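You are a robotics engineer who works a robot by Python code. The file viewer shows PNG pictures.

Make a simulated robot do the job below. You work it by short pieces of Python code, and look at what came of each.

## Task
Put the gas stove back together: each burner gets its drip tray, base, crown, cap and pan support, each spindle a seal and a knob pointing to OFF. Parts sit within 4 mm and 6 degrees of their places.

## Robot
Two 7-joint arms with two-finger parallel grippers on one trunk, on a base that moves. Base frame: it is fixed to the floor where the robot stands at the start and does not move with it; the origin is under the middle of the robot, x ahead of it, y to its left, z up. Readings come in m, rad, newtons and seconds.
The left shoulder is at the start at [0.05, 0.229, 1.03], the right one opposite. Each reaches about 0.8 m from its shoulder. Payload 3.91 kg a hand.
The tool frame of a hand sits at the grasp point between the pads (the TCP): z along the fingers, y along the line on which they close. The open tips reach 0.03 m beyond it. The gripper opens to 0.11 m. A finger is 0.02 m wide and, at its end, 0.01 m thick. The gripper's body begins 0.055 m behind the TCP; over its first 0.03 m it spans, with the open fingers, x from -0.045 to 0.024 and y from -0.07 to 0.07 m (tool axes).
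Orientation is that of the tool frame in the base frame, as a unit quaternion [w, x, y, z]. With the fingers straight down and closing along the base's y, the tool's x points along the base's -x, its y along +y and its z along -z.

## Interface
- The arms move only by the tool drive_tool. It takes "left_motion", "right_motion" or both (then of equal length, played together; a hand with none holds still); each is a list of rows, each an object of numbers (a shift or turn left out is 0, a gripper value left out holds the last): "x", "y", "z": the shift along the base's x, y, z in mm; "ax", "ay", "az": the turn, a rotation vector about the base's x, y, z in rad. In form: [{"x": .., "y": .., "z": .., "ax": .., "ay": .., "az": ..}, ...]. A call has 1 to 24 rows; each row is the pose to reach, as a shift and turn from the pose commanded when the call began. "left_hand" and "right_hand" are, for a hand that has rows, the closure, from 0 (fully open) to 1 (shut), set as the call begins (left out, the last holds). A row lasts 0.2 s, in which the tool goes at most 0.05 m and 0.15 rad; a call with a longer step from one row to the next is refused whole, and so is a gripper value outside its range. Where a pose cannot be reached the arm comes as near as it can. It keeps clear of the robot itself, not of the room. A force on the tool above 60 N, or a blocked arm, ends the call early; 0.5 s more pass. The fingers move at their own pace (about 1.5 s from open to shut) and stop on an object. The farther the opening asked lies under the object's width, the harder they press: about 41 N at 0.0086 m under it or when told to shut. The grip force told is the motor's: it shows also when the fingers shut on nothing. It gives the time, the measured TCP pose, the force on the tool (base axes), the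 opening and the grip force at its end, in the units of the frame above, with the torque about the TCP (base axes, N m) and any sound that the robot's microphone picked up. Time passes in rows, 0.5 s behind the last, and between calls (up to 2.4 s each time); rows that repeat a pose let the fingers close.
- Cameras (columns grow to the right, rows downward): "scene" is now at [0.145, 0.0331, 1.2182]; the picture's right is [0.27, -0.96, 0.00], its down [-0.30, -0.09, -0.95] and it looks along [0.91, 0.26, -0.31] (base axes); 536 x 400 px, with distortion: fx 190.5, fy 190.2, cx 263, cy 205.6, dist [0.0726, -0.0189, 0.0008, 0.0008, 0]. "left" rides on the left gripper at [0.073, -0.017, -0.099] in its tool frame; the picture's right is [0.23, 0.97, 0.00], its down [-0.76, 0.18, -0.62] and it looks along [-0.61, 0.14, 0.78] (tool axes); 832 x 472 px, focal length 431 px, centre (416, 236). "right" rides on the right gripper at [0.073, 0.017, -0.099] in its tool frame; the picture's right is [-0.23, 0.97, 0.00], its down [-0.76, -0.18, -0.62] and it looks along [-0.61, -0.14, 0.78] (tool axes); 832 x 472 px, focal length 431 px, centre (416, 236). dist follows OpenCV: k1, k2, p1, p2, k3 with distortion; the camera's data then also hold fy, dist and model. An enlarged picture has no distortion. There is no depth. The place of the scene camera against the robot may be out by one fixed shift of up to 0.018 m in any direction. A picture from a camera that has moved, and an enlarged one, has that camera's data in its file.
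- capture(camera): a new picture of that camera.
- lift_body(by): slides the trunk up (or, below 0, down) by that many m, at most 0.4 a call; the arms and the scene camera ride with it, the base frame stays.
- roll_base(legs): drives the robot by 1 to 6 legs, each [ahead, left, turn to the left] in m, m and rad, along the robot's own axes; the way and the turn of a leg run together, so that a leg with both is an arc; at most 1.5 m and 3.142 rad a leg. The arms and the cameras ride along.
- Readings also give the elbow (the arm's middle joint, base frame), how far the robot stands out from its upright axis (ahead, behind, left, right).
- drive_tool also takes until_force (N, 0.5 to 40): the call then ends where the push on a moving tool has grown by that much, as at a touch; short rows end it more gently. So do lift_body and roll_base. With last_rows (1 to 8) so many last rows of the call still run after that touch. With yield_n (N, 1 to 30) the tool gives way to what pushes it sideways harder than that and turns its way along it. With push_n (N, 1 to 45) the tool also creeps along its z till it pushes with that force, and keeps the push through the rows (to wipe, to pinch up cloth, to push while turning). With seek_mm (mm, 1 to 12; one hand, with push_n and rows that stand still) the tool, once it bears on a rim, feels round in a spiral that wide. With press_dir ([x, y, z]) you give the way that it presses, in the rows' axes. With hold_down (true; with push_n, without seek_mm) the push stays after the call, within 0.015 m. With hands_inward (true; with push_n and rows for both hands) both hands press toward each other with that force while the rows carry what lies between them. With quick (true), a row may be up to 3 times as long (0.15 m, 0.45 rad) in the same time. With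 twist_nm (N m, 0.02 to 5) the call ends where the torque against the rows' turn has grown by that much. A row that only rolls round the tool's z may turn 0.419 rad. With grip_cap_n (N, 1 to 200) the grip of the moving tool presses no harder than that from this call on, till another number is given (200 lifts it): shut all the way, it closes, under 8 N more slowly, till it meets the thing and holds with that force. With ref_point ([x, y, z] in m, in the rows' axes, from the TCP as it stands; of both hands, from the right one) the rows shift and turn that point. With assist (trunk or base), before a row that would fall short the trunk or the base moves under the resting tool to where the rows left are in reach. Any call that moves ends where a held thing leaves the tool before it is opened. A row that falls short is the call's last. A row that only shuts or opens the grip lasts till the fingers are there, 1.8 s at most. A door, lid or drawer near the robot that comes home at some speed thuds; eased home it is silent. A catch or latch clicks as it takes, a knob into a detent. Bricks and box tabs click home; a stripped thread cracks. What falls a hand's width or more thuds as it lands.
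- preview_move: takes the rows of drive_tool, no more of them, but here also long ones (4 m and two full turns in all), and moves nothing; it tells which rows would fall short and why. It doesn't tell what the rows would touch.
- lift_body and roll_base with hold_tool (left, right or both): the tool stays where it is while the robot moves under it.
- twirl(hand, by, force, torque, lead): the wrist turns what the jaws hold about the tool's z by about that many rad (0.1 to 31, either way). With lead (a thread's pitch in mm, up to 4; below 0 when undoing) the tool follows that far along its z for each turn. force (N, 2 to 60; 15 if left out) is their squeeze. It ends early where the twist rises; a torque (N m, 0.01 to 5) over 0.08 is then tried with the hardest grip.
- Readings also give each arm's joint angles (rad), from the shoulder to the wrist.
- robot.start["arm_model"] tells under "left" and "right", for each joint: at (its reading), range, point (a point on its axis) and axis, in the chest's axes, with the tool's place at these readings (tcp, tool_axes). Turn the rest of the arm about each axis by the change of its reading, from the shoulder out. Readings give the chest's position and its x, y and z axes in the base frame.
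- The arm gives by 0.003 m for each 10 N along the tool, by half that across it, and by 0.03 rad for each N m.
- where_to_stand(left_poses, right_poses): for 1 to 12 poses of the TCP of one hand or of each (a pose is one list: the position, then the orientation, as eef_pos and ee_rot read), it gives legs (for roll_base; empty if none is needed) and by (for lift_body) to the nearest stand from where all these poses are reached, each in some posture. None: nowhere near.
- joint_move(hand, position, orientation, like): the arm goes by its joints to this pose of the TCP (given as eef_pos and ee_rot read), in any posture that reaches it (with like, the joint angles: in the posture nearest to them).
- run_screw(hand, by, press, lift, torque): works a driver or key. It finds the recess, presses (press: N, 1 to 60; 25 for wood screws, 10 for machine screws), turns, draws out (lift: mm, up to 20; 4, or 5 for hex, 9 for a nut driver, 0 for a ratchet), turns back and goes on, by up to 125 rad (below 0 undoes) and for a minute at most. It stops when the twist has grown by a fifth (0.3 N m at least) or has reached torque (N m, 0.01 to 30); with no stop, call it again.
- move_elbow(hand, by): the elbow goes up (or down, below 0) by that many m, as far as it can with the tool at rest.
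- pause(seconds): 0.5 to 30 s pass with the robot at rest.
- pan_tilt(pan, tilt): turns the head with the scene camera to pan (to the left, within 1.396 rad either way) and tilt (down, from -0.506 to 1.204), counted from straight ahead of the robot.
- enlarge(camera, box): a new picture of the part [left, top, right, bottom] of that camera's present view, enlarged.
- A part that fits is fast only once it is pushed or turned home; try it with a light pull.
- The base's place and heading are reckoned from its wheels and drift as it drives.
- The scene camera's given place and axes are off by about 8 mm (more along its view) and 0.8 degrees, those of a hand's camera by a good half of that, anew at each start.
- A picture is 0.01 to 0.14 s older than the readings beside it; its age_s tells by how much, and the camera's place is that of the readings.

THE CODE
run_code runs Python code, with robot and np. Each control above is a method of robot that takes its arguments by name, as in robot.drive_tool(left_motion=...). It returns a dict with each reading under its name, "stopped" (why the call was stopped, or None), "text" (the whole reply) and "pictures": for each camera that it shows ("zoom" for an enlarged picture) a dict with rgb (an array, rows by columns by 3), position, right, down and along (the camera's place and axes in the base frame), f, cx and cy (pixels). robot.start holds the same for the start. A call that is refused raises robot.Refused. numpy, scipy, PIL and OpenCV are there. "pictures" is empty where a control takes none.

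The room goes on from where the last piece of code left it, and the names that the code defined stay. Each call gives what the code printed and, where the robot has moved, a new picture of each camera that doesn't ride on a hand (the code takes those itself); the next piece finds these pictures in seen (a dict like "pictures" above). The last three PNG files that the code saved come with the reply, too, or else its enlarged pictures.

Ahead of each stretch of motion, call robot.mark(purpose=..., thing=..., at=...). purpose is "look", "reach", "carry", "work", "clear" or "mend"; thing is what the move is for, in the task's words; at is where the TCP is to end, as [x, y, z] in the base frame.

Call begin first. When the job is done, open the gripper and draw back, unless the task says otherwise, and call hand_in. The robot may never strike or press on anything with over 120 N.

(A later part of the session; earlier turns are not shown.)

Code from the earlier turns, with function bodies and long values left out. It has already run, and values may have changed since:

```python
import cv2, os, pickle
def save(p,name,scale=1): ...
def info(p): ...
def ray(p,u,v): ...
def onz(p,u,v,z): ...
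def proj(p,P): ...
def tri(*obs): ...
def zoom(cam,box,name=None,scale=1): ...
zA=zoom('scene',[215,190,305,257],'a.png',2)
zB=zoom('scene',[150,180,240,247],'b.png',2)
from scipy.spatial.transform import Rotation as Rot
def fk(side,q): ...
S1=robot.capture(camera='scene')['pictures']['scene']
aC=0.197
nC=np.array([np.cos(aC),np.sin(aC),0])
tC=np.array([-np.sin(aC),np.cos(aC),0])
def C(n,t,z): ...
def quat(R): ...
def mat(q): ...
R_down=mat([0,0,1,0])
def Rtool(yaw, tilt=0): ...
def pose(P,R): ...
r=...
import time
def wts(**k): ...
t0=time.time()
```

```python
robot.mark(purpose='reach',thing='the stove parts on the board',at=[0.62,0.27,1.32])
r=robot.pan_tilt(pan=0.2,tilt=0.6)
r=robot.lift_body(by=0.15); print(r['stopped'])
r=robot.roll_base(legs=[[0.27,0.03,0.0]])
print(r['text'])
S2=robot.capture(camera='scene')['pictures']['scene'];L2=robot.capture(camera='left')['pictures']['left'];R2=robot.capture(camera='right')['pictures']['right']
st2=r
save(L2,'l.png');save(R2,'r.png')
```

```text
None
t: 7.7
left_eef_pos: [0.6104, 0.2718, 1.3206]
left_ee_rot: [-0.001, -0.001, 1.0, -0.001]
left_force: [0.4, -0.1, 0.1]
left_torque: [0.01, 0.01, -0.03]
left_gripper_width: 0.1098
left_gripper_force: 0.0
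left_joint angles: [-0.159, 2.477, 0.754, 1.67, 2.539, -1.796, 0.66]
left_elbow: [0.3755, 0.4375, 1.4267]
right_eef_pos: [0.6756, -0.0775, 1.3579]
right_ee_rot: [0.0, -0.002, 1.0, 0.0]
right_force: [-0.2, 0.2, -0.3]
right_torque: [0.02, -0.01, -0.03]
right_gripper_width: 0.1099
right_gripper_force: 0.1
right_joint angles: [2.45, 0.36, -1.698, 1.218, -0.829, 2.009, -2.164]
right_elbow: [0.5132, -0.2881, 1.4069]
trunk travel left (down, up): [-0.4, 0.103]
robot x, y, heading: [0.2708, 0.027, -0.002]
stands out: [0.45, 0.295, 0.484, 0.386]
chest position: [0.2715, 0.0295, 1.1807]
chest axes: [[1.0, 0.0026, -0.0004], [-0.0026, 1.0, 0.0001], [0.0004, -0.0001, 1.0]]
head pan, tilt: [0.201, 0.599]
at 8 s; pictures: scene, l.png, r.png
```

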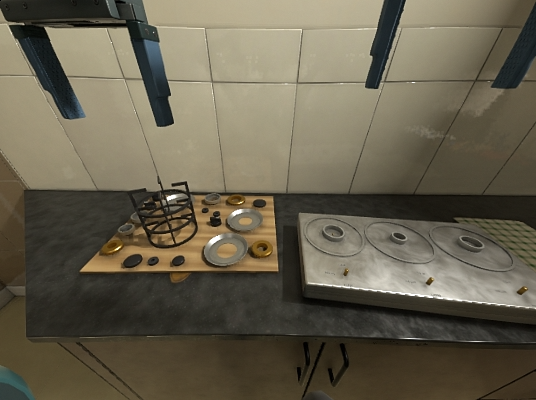

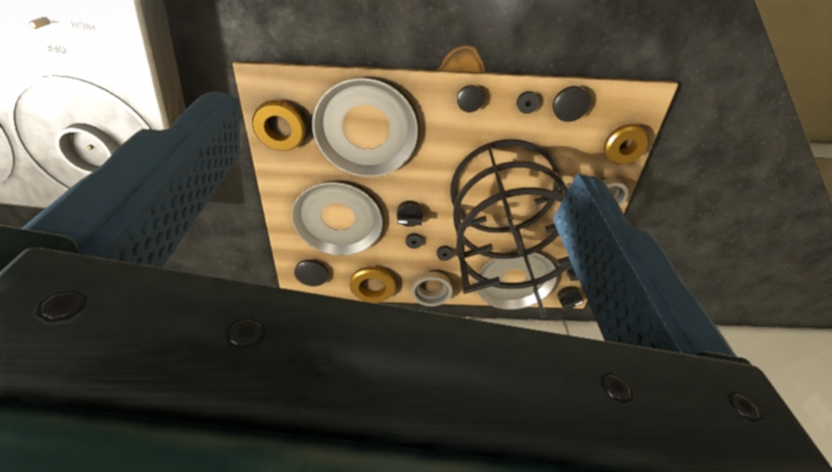

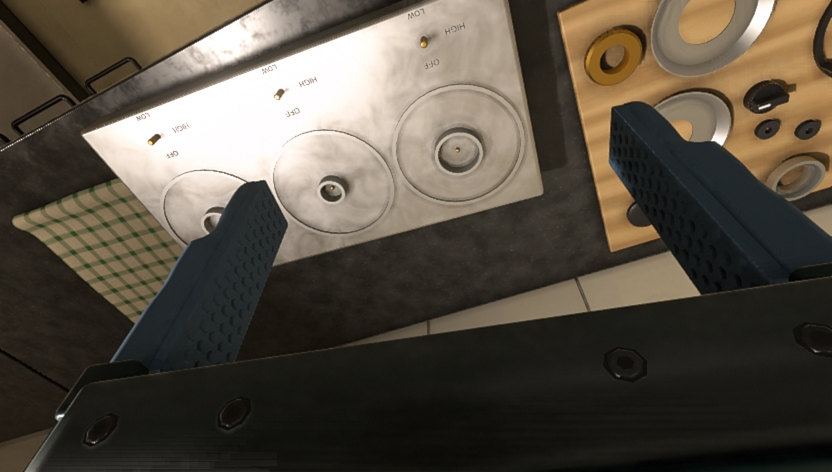

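```python
def tiles(cam,box,w,h,ov=0.15):
    x0,y0,x1,y1=box; out=[]
    nx=max(1,int(np.ceil((x1-x0-w)/(w*(1-ov))))+1); ny=max(1,int(np.ceil((y1-y0-h)/(h*(1-ov))))+1)
    for y in np.linspace(y0,max(y0,y1-h),ny):
        for x in np.linspace(x0,max(x0,x1-w),nx):
            out.append(zoom(cam,[x,y,x+w,y+h]))
    return out
def mosaic(ts):
    # one big pinhole picture out of the enlarged tiles
    f=float(np.median([t['f'] for t in ts]))
    ex=[((0-t['cx'])/t['f'],(0-t['cy'])/t['f'],(t['rgb'].shape[1]-t['cx'])/t['f'],(t['rgb'].shape[0]-t['cy'])/t['f']) for t in ts]
    ex=np.array(ex);x0,y0=ex[:,0].min(),ex[:,1].min();x1,y1=ex[:,2].max(),ex[:,3].max()
    W=int((x1-x0)*f);H=int((y1-y0)*f);cx=-x0*f;cy=-y0*f
    acc=np.zeros((H,W,3),np.float32);wt=np.zeros((H,W),np.float32)
    for t in ts:
        s=f/t['f'];h,w=t['rgb'].shape[:2]
        M=np.array([[s,0,cx-s*t['cx']],[0,s,cy-s*t['cy']]])
        yy,xx=np.mgrid[:h,:w]; m=np.minimum(np.minimum(xx,w-1-xx),np.minimum(yy,h-1-yy)).astype(np.float32)**2+1e-3
        mm=cv2.warpAffine(m,M,(W,H)); acc+=cv2.warpAffine(t['rgb'].astype(np.float32),M,(W,H),borderMode=cv2.BORDER_REPLICATE)*mm[...,None]; wt+=mm
    p={k:ts[0][k] for k in('position','right','down','along')}
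    p.update(f=f,cx=cx,cy=cy,rgb=(acc/np.maximum(wt,1e-6)[...,None]).clip(0,255).astype(np.uint8))
    return p
t0=time.time()
ML2=mosaic(tiles('left',[220,40,700,330],166,94)); print(ML2['rgb'].shape,ML2['f'],time.time()-t0)
def crop(p,box,scale=1):
    x0,y0,x1,y1=[int(round(b)) for b in box]
    H,W=p['rgb'].shape[:2]
    M=np.array([[scale,0,-x0*scale],[0,scale,-y0*scale]],float)
    q=dict(p); 
    src=p['rgb'] if scale>=1 else cv2.GaussianBlur(p['rgb'],(0,0),0.4/scale)
    q['rgb']=cv2.warpAffine(src,M,(int((x1-x0)*scale),int((y1-y0)*scale)),flags=cv2.INTER_CUBIC)
    q['f']=p['f']*scale;q['cx']=(p['cx']-x0)*scale;q['cy']=(p['cy']-y0)*scale
    return q
H,W=ML2['rgb'].shape[:2]
save(crop(ML2,[0,0,W//2+50,H]),'a.png');save(crop(ML2,[W//2-50,0,W,H]),'b.png')
```

```text
(1454, 2405, 3) 2159.1 9.695348262786865
at 8 s; pictures: a.png, b.png
```

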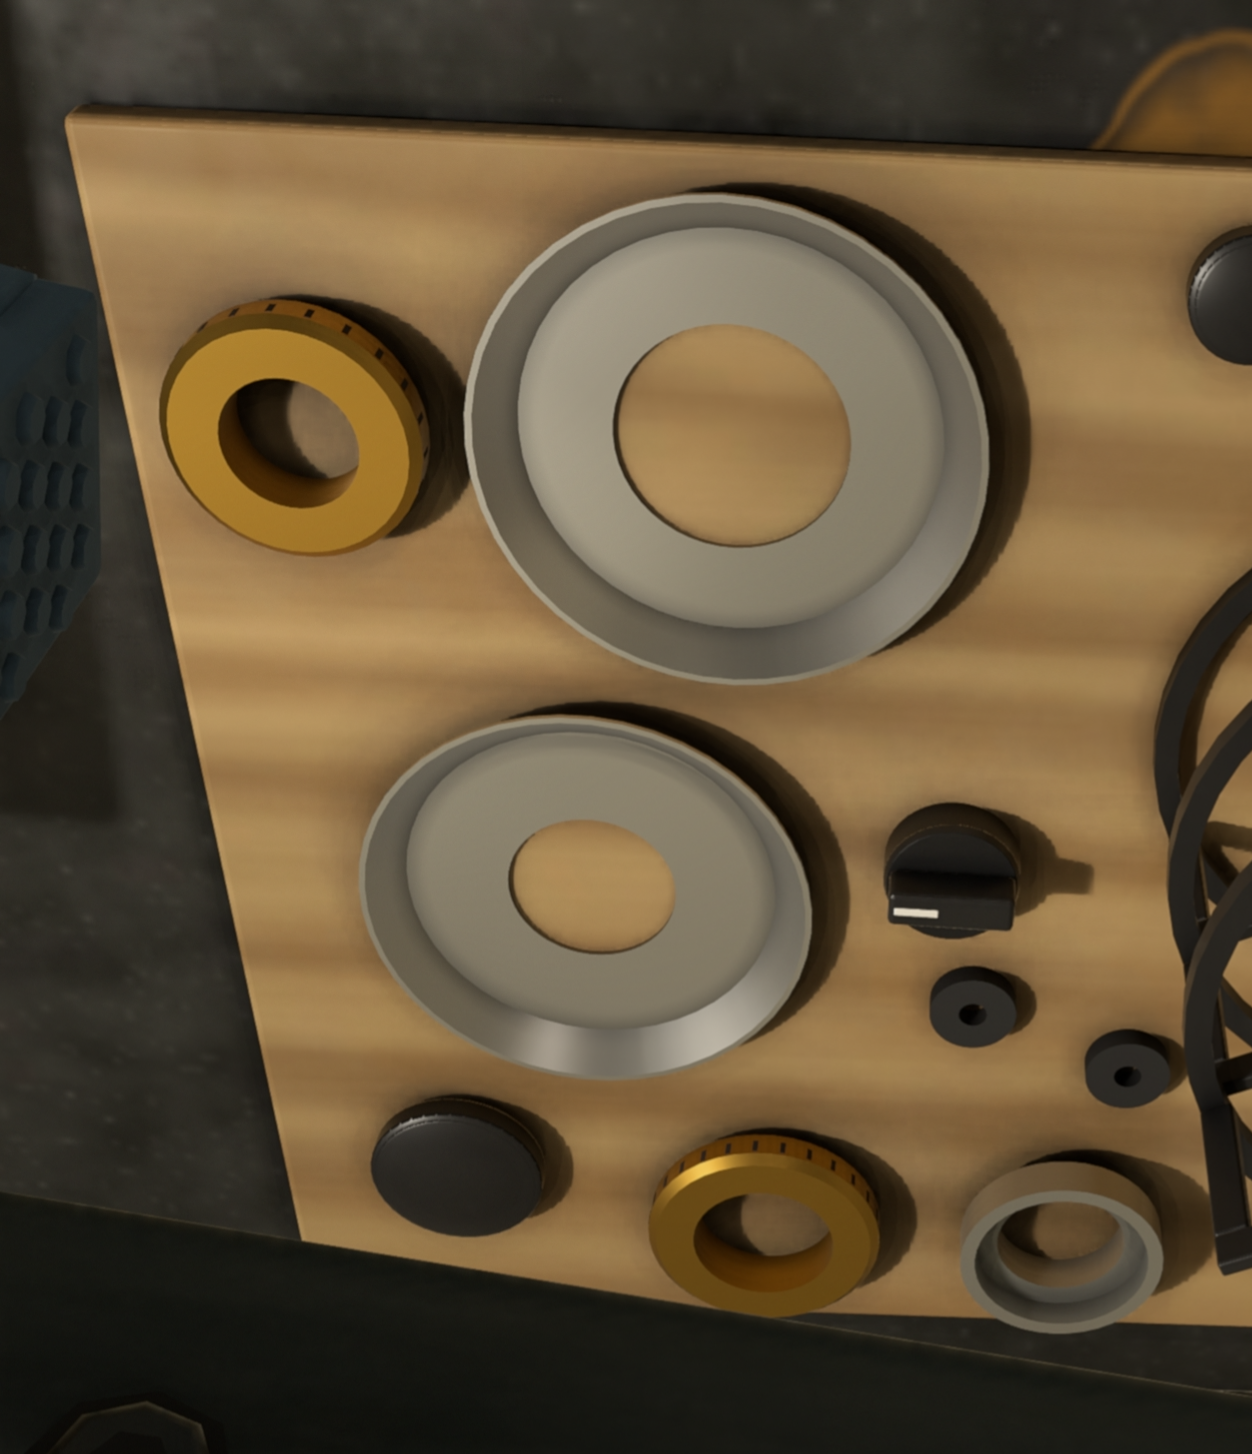

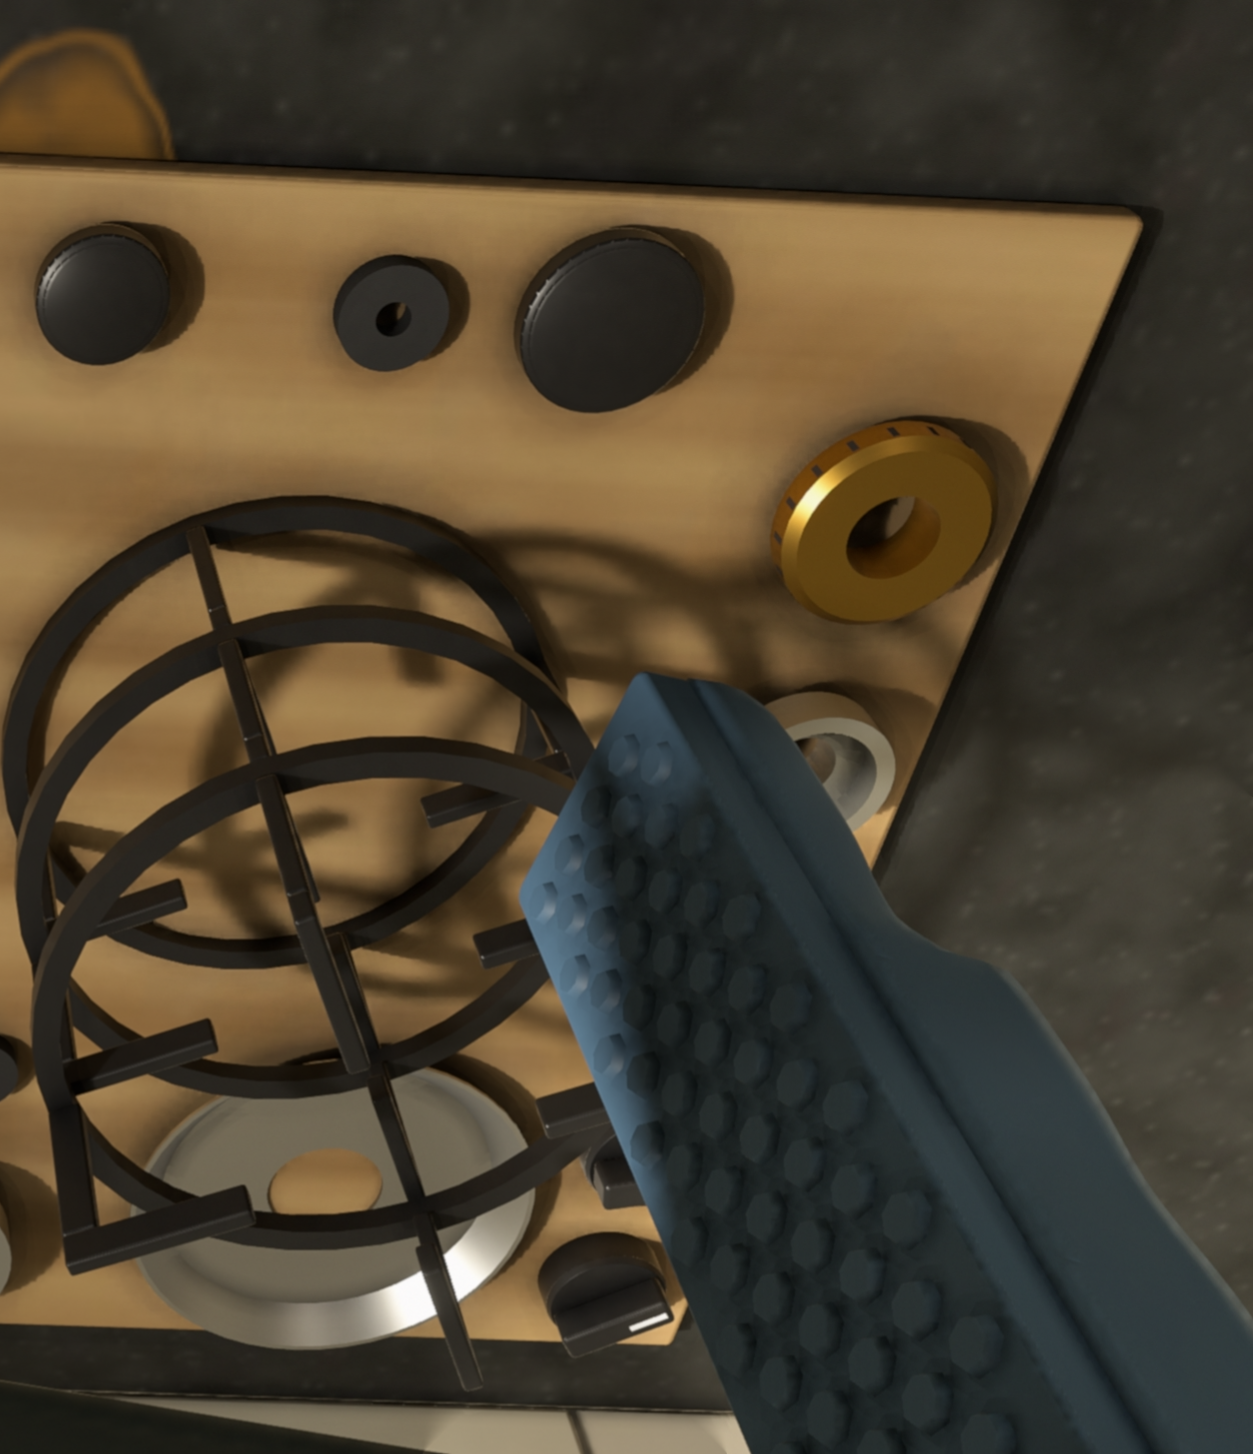

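```python
MR2=mosaic(tiles('right',[70,0,832,270],166,94)); print(MR2['rgb'].shape)
MS2=mosaic(tiles('scene',[70,165,536,330],90,67)); print(MS2['rgb'].shape,MS2['f'])
save(crop(MR2,[850,0,2450,1300],0.9),'a.png')
save(crop(MS2,[0,0,1350,750]),'b.png')
save(crop(MS2,[1300,200,MS2['rgb'].shape[1],MS2['rgb'].shape[0]]),'c.png')
```

```text
(1353, 3819, 3)
(980, 2683, 3) 1149.5
at 8 s; pictures: a.png, b.png, c.png
```

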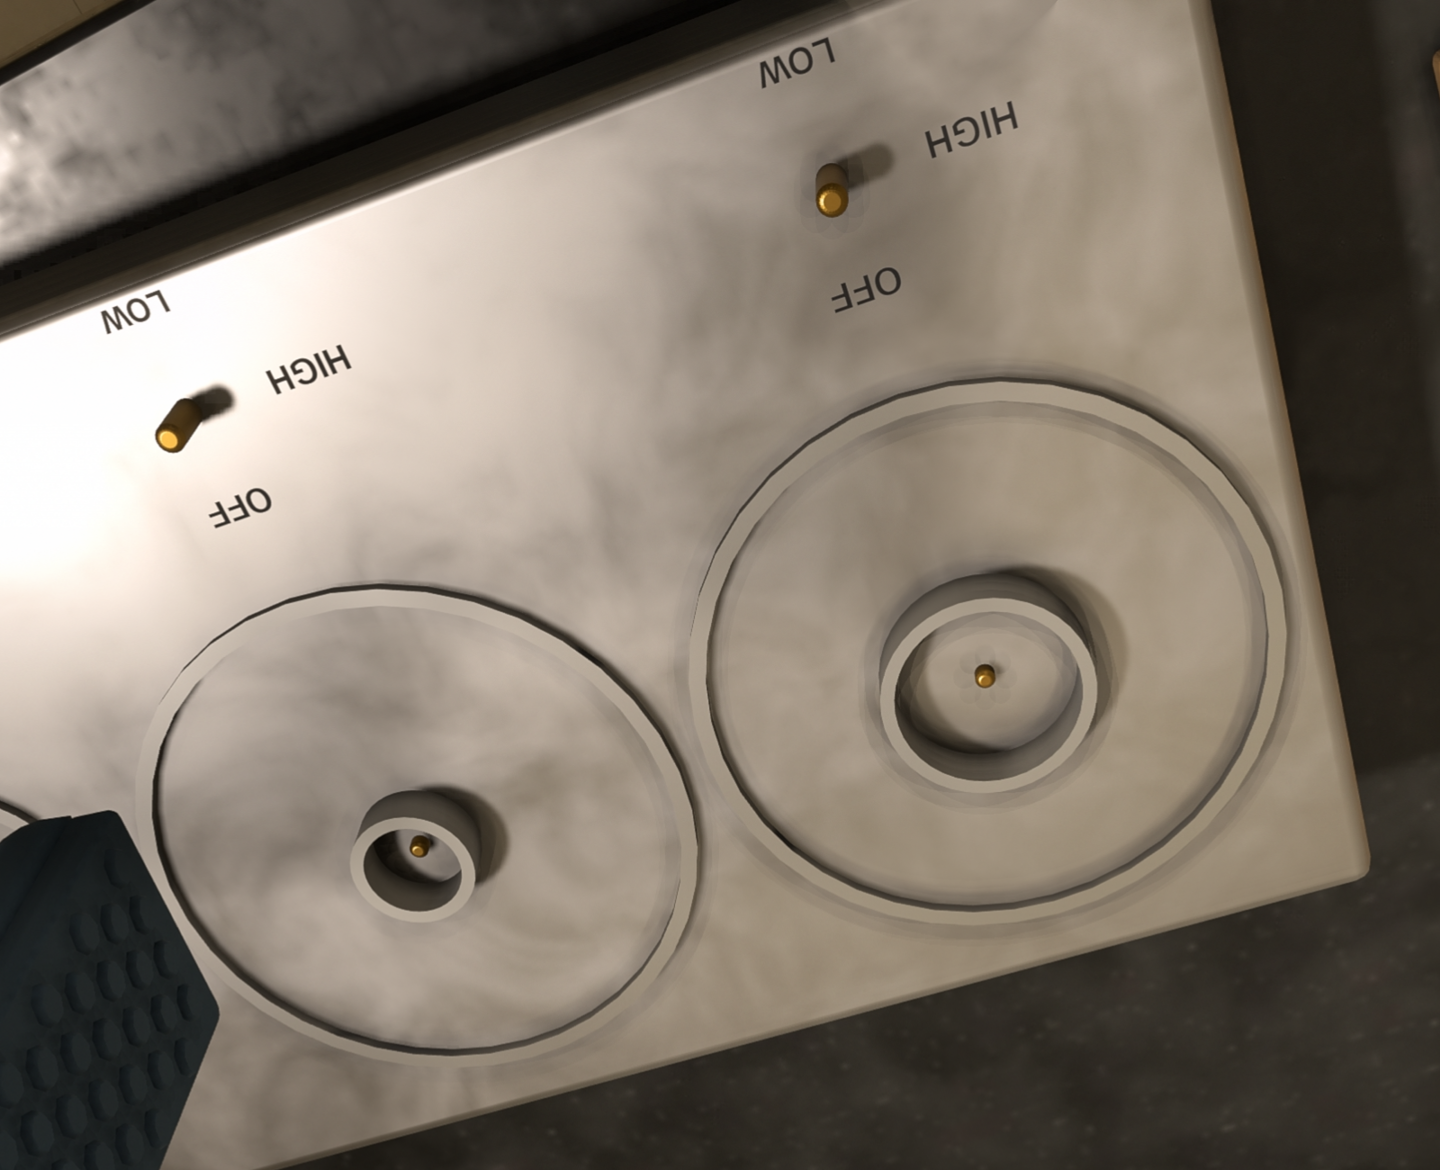

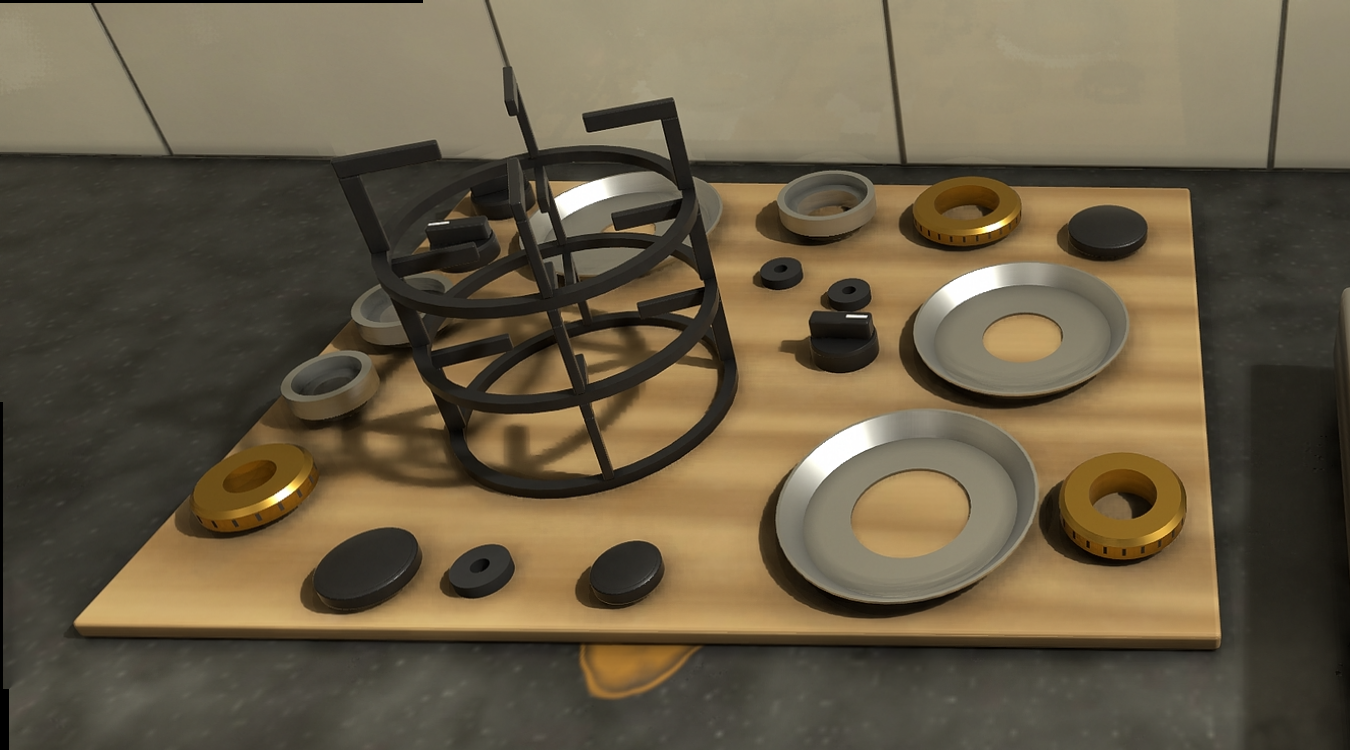

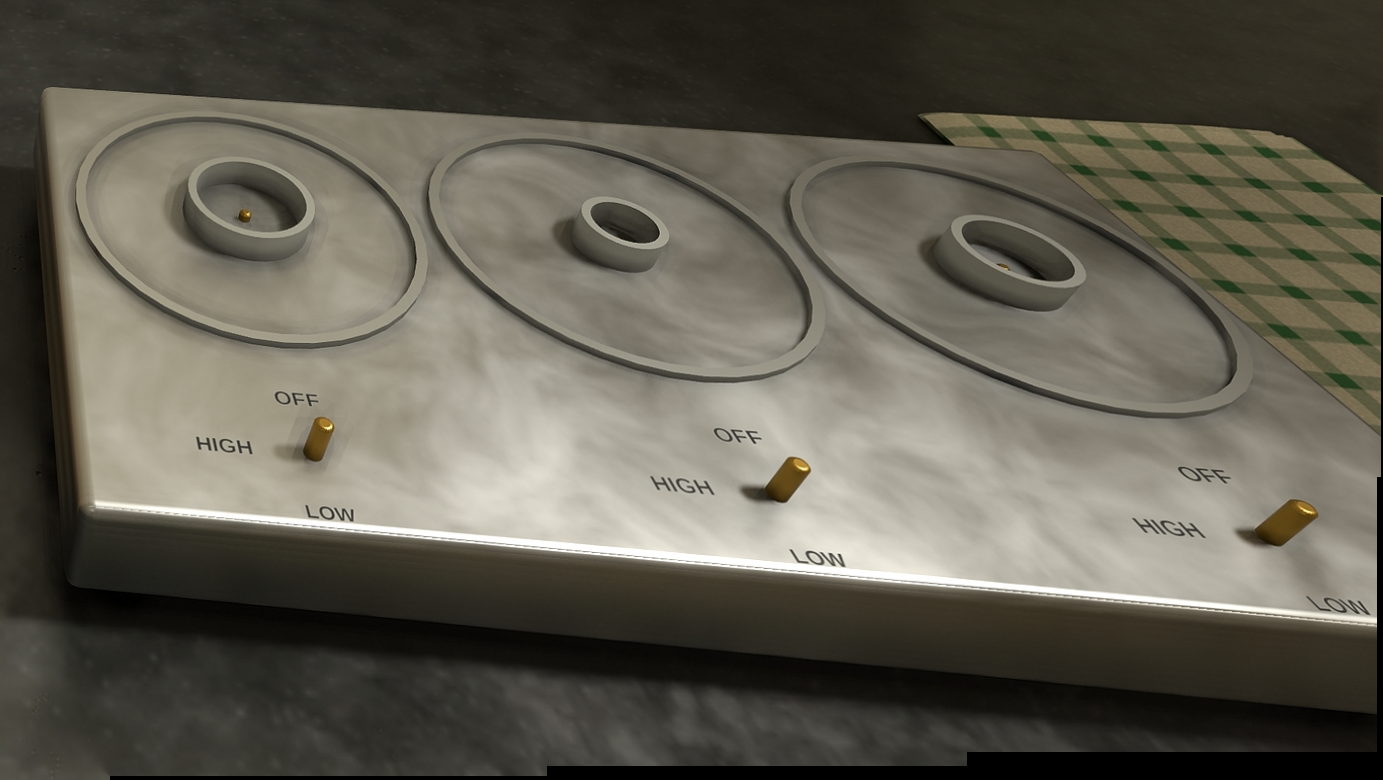

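```python
from scipy import ndimage as ndi
from scipy.optimize import least_squares
print('board FR',tri((ML2,72,121),(MS2,1218,632)))
print('board FL',tri((ML2,1152+1138,222),(MS2,78,625)))
print('mark',tri((ML2,916,913),(MS2,856,316.5)))
print('seal a',tri((ML2,972,1014),(MS2,849,290)))
print('seal b',tri((ML2,1127,1076),(MS2,780,269)))
print('seal c',tri((ML2,1152+393,319),(MS2,480,565)))
print('sp1',tri((MR2,850+832/.9,202/.9),(MS2,1300+323,200+423)))
print('sp2',tri((MR2,850+169/.9,439/.9),(MS2,1300+798,200+463)))
print('jet1',tri((MR2,850+985/.9,678/.9),(MS2,1300+245,200+212)))
print('OFF1',tri((MR2,850+866/.9,289/.9),(MS2,1300+296,200+399)))
print('OFF2',tri((MR2,850+240/.9,507/.9),(MS2,1300+738,200+436)))
print('supp top',tri((ML2,1152+250,1218),(MS2,586,118)))
def sample(p,P):
    sh=P.shape[:-1]; uv=proj(p,P.reshape(-1,3)).astype(np.float32)
    return cv2.remap(p['rgb'],uv[:,0].reshape(sh),uv[:,1].reshape(sh),cv2.INTER_CUBIC)
def ortho(p,c,z,hx,hy=None,res=0.0004,grid=0.05,gain=1.0):
    hy=hy or hx
    xs=c[0]+np.arange(hx,-hx,-res); ys=c[1]+np.arange(hy,-hy,-res)
    P=np.stack(np.broadcast_arrays(xs[:,None],ys[None,:],z),-1)
    im=sample(p,P)
    if gain!=1: im=(255*(im/255.)**(1/gain)).astype(np.uint8)
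    im=np.ascontiguousarray(im)
    if grid:
        for x in np.arange(np.ceil(xs[-1]/grid)*grid,xs[0],grid):
            i=int(round((xs[0]-x)/res)); cv2.line(im,(0,i),(12,i),(255,255,0),1); cv2.putText(im,'%.3f'%x,(14,i+4),0,0.4,(255,255,0),1)
            for y in np.arange(np.ceil(ys[-1]/grid)*grid,ys[0],grid):
                j=int(round((ys[0]-y)/res)); cv2.drawMarker(im,(j,i),(0,255,255),cv2.MARKER_CROSS,7,1)
        for y in np.arange(np.ceil(ys[-1]/grid)*grid,ys[0],grid):
            j=int(round((ys[0]-y)/res)); cv2.putText(im,'%.3f'%y,(j-20,12),0,0.4,(255,255,0),1)
    return im
save(ortho(ML2,[0.9,0.385],0.895,0.27,0.32,res=0.0005),'a.png')
save(ortho(MS2,[0.86,-0.24],0.93,0.19,0.3,res=0.0005),'b.png')
```

```text
board FR (array([0.7426, 0.0808, 0.8942]), [0.0024314733114298654, 0.002431473311429764])
board FL (array([0.6485, 0.6126, 0.8794]), [0.004062724387401164, 0.004062724387400907])
mark (array([0.9107, 0.3222, 0.9109]), [0.0006829063139182017, 0.0006829063139184058])
seal a (array([0.9605, 0.3507, 0.8903]), [0.0005234390751029204, 0.0005234390751027588])
seal b (array([0.9751, 0.4059, 0.889 ]), [0.00028746196749555424, 0.0002874619674952527])
seal c (array([0.7097, 0.4374, 0.8923]), [0.00353832526938835, 0.0035383252693883733])
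sp1 (array([ 0.7311, -0.08  ,  0.9594]), [0.0009065652918250995, 0.0009065652918251153])
sp2 (array([ 0.7522, -0.2603,  0.9539]), [0.0036591480105189864, 0.003659148010519077])
jet1 (array([ 0.8753, -0.0663,  0.9387]), [0.0002596955047452923, 0.00025969550474530274])
OFF1 (array([ 0.7588, -0.0772,  0.9395]), [0.0004580382416591911, 0.0004580382416592222])
OFF2 (array([ 0.7804, -0.2581,  0.9334]), [0.002922181977495366, 0.0029221819774953263])
supp top (array([0.8682, 0.4329, 1.0544]), [0.0018720725177824654, 0.0018720725177823357])
at 8 s; pictures: a.png, b.png
```

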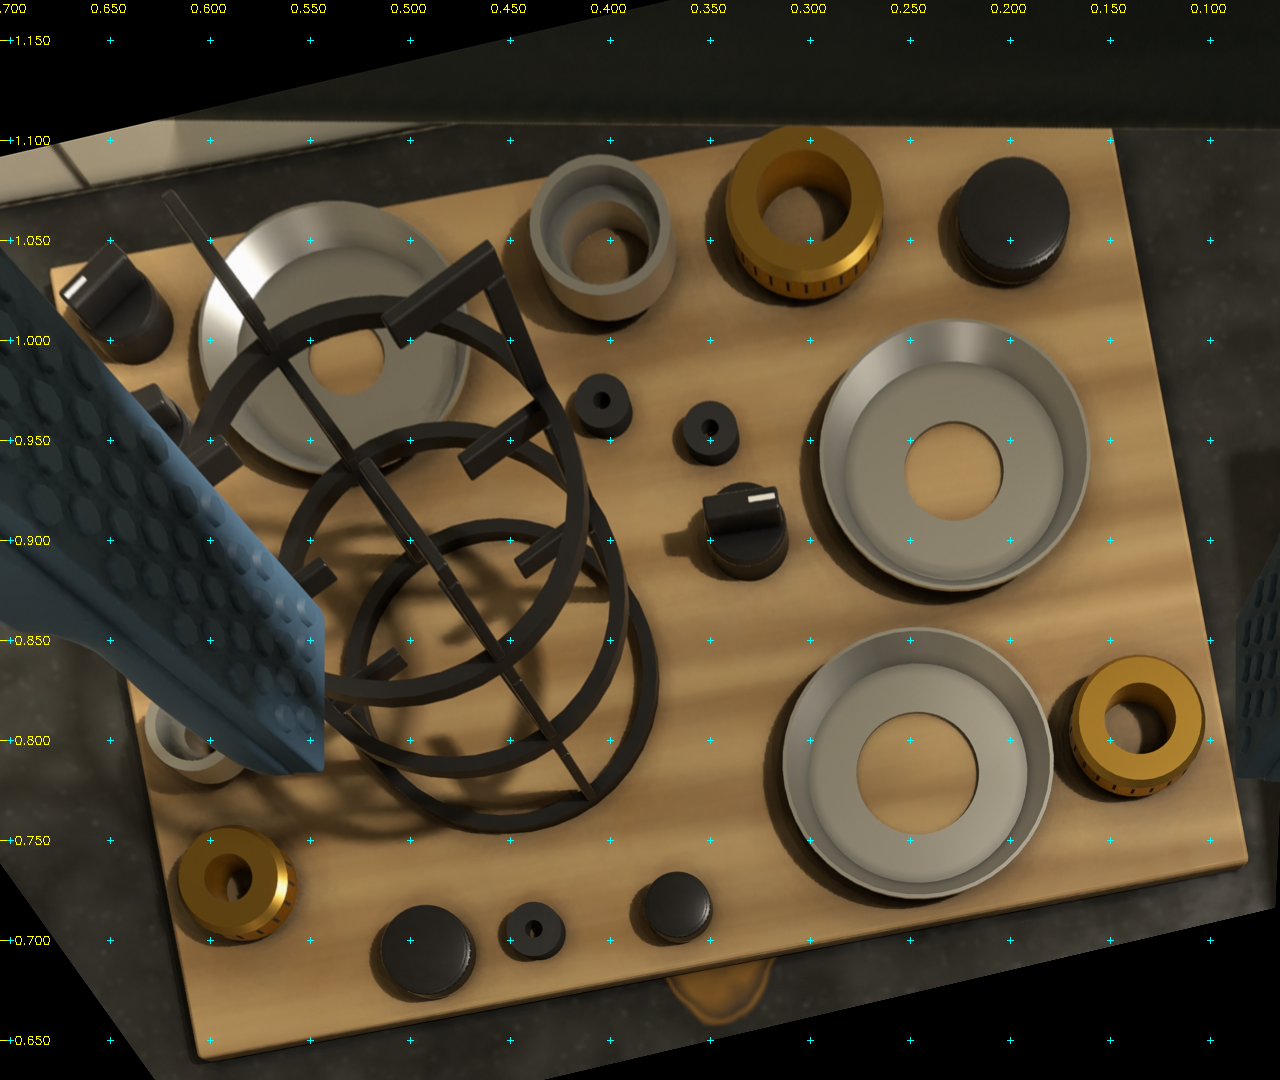

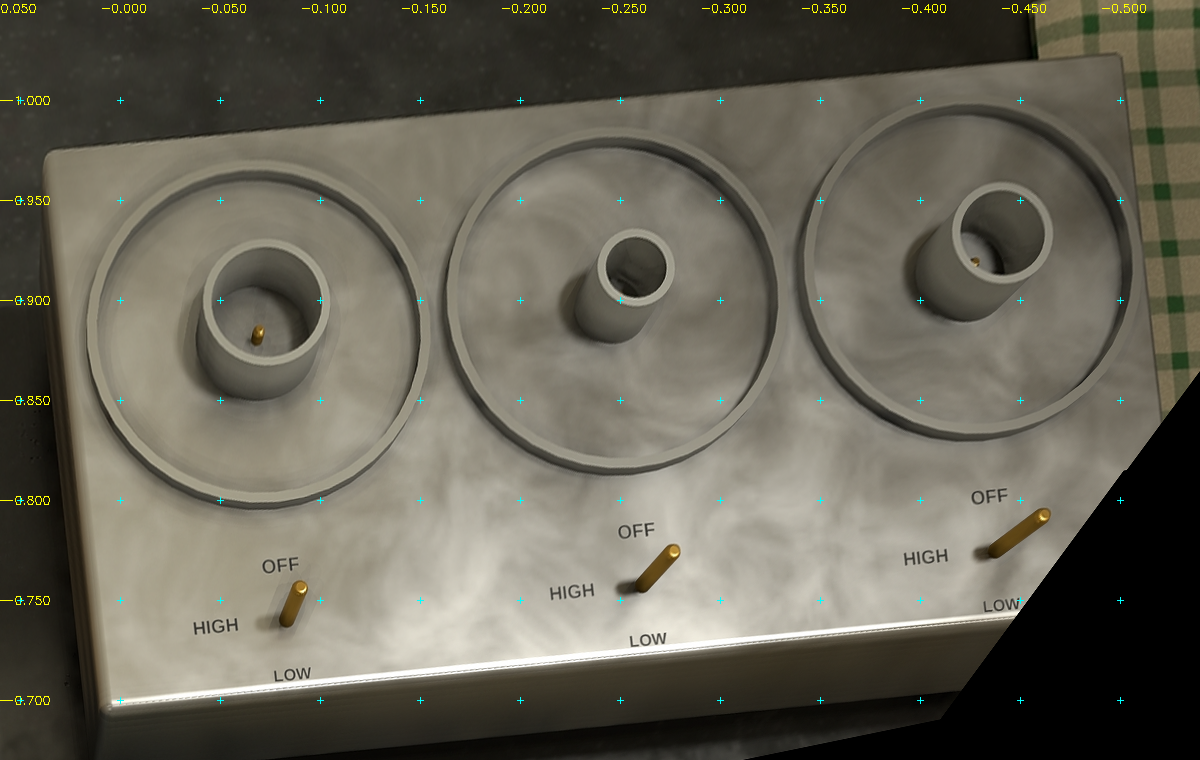

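```python
def gray(p):
    if '_g' not in p or p['_g'].shape[:2]!=p['rgb'].shape[:2]:
        p['_g']=cv2.GaussianBlur(np.log(p['rgb'].astype(np.float32)+12),(0,0),0.8)
    return p['_g']
def edges(p,c,r,z,w=0.0015,n=120,pol=0,arc=None,minst=0.02,ns=41):
    th=np.linspace(0,2*np.pi,n,endpoint=False) if arc is None else np.radians(np.linspace(arc[0],arc[1],n))
    rr=np.linspace(r-w,r+w,ns)
    P=np.stack([c[0]+np.cos(th)[:,None]*rr,c[1]+np.sin(th)[:,None]*rr,np.full((n,ns),z)],-1)
    uv=proj(p,P.reshape(-1,3)).reshape(n,ns,2).astype(np.float32)
    g=cv2.remap(gray(p),uv[...,0],uv[...,1],cv2.INTER_CUBIC)
    H,W=p['rgb'].shape[:2]
    inside=((uv[...,0]>1)&(uv[...,0]<W-2)&(uv[...,1]>1)&(uv[...,1]<H-2)).all(1)
    px=np.linalg.norm(uv[:,1]-uv[:,0],axis=1).mean()
    d=ndi.gaussian_filter1d(g,max(0.7,0.7/px),axis=1,order=1,mode='nearest')/px
    s=np.linalg.norm(d,axis=2)/np.sqrt(3) if pol==0 else pol*d.mean(2)
    out=[]
    for i in range(n):
        if not inside[i]: continue
        k=int(np.argmax(s[i,1:-1]))+1
        if s[i,k]<minst or s[i,k]<s[i,k-1] or s[i,k]<s[i,k+1]: continue
        den=s[i,k-1]-2*s[i,k]+s[i,k+1]; dk=0 if den==0 else 0.5*(s[i,k-1]-s[i,k+1])/den
        out.append(uv[i,k]+dk*(uv[i,k+1]-uv[i,k-1])/2)
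    return np.array(out,float).reshape(-1,2)
def back(p,uv,z):
    uv=np.atleast_2d(uv)
    d=np.outer((uv[:,0]-p['cx'])/p['f'],p['right'])+np.outer((uv[:,1]-p['cy'])/p['f'],p['down'])+p['along']
    return p['position']+d*((z-p['position'][2])/d[:,2])[:,None]
def fitc(XY,tol=0.0002,r0=None,it=300,rtol=None):
    rng=np.random.default_rng(0);best=None
    for _ in range(it):
        a=XY[rng.choice(len(XY),3,replace=False)]
        try: s=np.linalg.solve(np.c_[2*a,np.ones(3)],(a**2).sum(1))
        except Exception: continue
        r=np.sqrt(max(s[2]+s[0]**2+s[1]**2,0))
        if rtol and abs(r-r0)>rtol: continue
        e=np.abs(np.linalg.norm(XY-s[:2],axis=1)-r); sc=np.maximum(0,1-(e/tol)**2).sum()
        if best is None or sc>best[0]: best=(sc,np.array([s[0],s[1],r]),e<tol)
    x,m=best[1],best[2]
    for _ in range(2):
        x=least_squares(lambda x:np.linalg.norm(XY[m]-x[:2],axis=1)-x[2],x).x
        m=np.abs(np.linalg.norm(XY-x[:2],axis=1)-x[2])<tol
    return x,m
def circ(p,c,r,z,w=0.002,pol=0,arc=None,tol=0.0002,n=120,minst=0.015,rtol=None,w2=0.0006):
    x=np.array([c[0],c[1],r])
    for ww in (w,w2):
        uv=edges(p,x[:2],x[2],z,w=ww,pol=pol,arc=arc,n=n,minst=minst)
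        if len(uv)<8: return None
        XY=back(p,uv,z)[:,:2]; x,m=fitc(XY,tol,r0=r,rtol=rtol)
    e=np.linalg.norm(XY[m]-x[:2],axis=1)-x[2]
    return dict(c=x[:2],r=x[2],z=z,uv=uv[m],n=int(m.sum()),rms=float(e.std()))
def show(k,f): print(k,None if f is None else 'c %s r %.2f z %.4f n %d rms %.2f'%(f['c'],f['r']*1e3,f['z'],f['n'],f['rms']*1e3))
def rez(p,f,z):
    XY=back(p,f['uv'],z)[:,:2]; x=least_squares(lambda x:np.linalg.norm(XY-x[:2],axis=1)-x[2],np.r_[XY.mean(0),f['r']]).x
    g=dict(f);g.update(c=x[:2],r=x[2],z=z);return g
def height_for(p,f,c):
    z=least_squares(lambda z:(rez(p,f,z[0])['c']-c)*1e3,[f['z']],diff_step=1e-4).x[0]; return rez(p,f,z)
for nm,h,fl,rim in [('trayM',([0.9345,0.228],0.025),([0.935,0.228],0.0545),([0.9435,0.2275],0.0672)),('trayL',([0.7835,0.2463],0.0305),([0.784,0.246],0.0545),([0.789,0.246],0.0675))]:
    a=circ(ML2,h[0],h[1],0.895); a=rez(ML2,a,0.883); show(nm+' hole',a)
    b=circ(ML2,fl[0],fl[1],0.895,pol=-1); show(nm+' floor',height_for(ML2,b,a['c']))
    c=circ(ML2,rim[0],rim[1],0.895,pol=-1,w=0.001); show(nm+' rim out',height_for(ML2,c,a['c']))
    d=circ(ML2,c['c'],c['r']-0.0015,0.895,pol=1,w=0.001); show(nm+' rim in',height_for(ML2,d,a['c']))
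save(crop(zA,[120,120,440,320],4),'a.png')
save(crop(zB,[70,160,340,360],4),'b.png')
save(crop(zA,[100,70,430,200],4),'c.png')
```

```text
trayM hole c [0.9439 0.2278] r 25.43 z 0.8830 n 120 rms 0.07
trayM floor c [0.9439 0.2275] r 55.85 z 0.8830 n 83 rms 0.05
trayM rim out c [0.9439 0.2278] r 67.96 z 0.8942 n 107 rms 0.06
trayM rim in c [0.9439 0.2276] r 65.87 z 0.8943 n 86 rms 0.05
trayL hole c [0.7893 0.2463] r 31.32 z 0.8830 n 120 rms 0.07
trayL floor c [0.7893 0.2461] r 55.96 z 0.8831 n 101 rms 0.05
trayL rim out c [0.7893 0.2463] r 67.95 z 0.8942 n 106 rms 0.07
trayL rim in c [0.7893 0.2462] r 65.90 z 0.8944 n 104 rms 0.06
at 8 s; pictures: a.png, b.png, c.png
```

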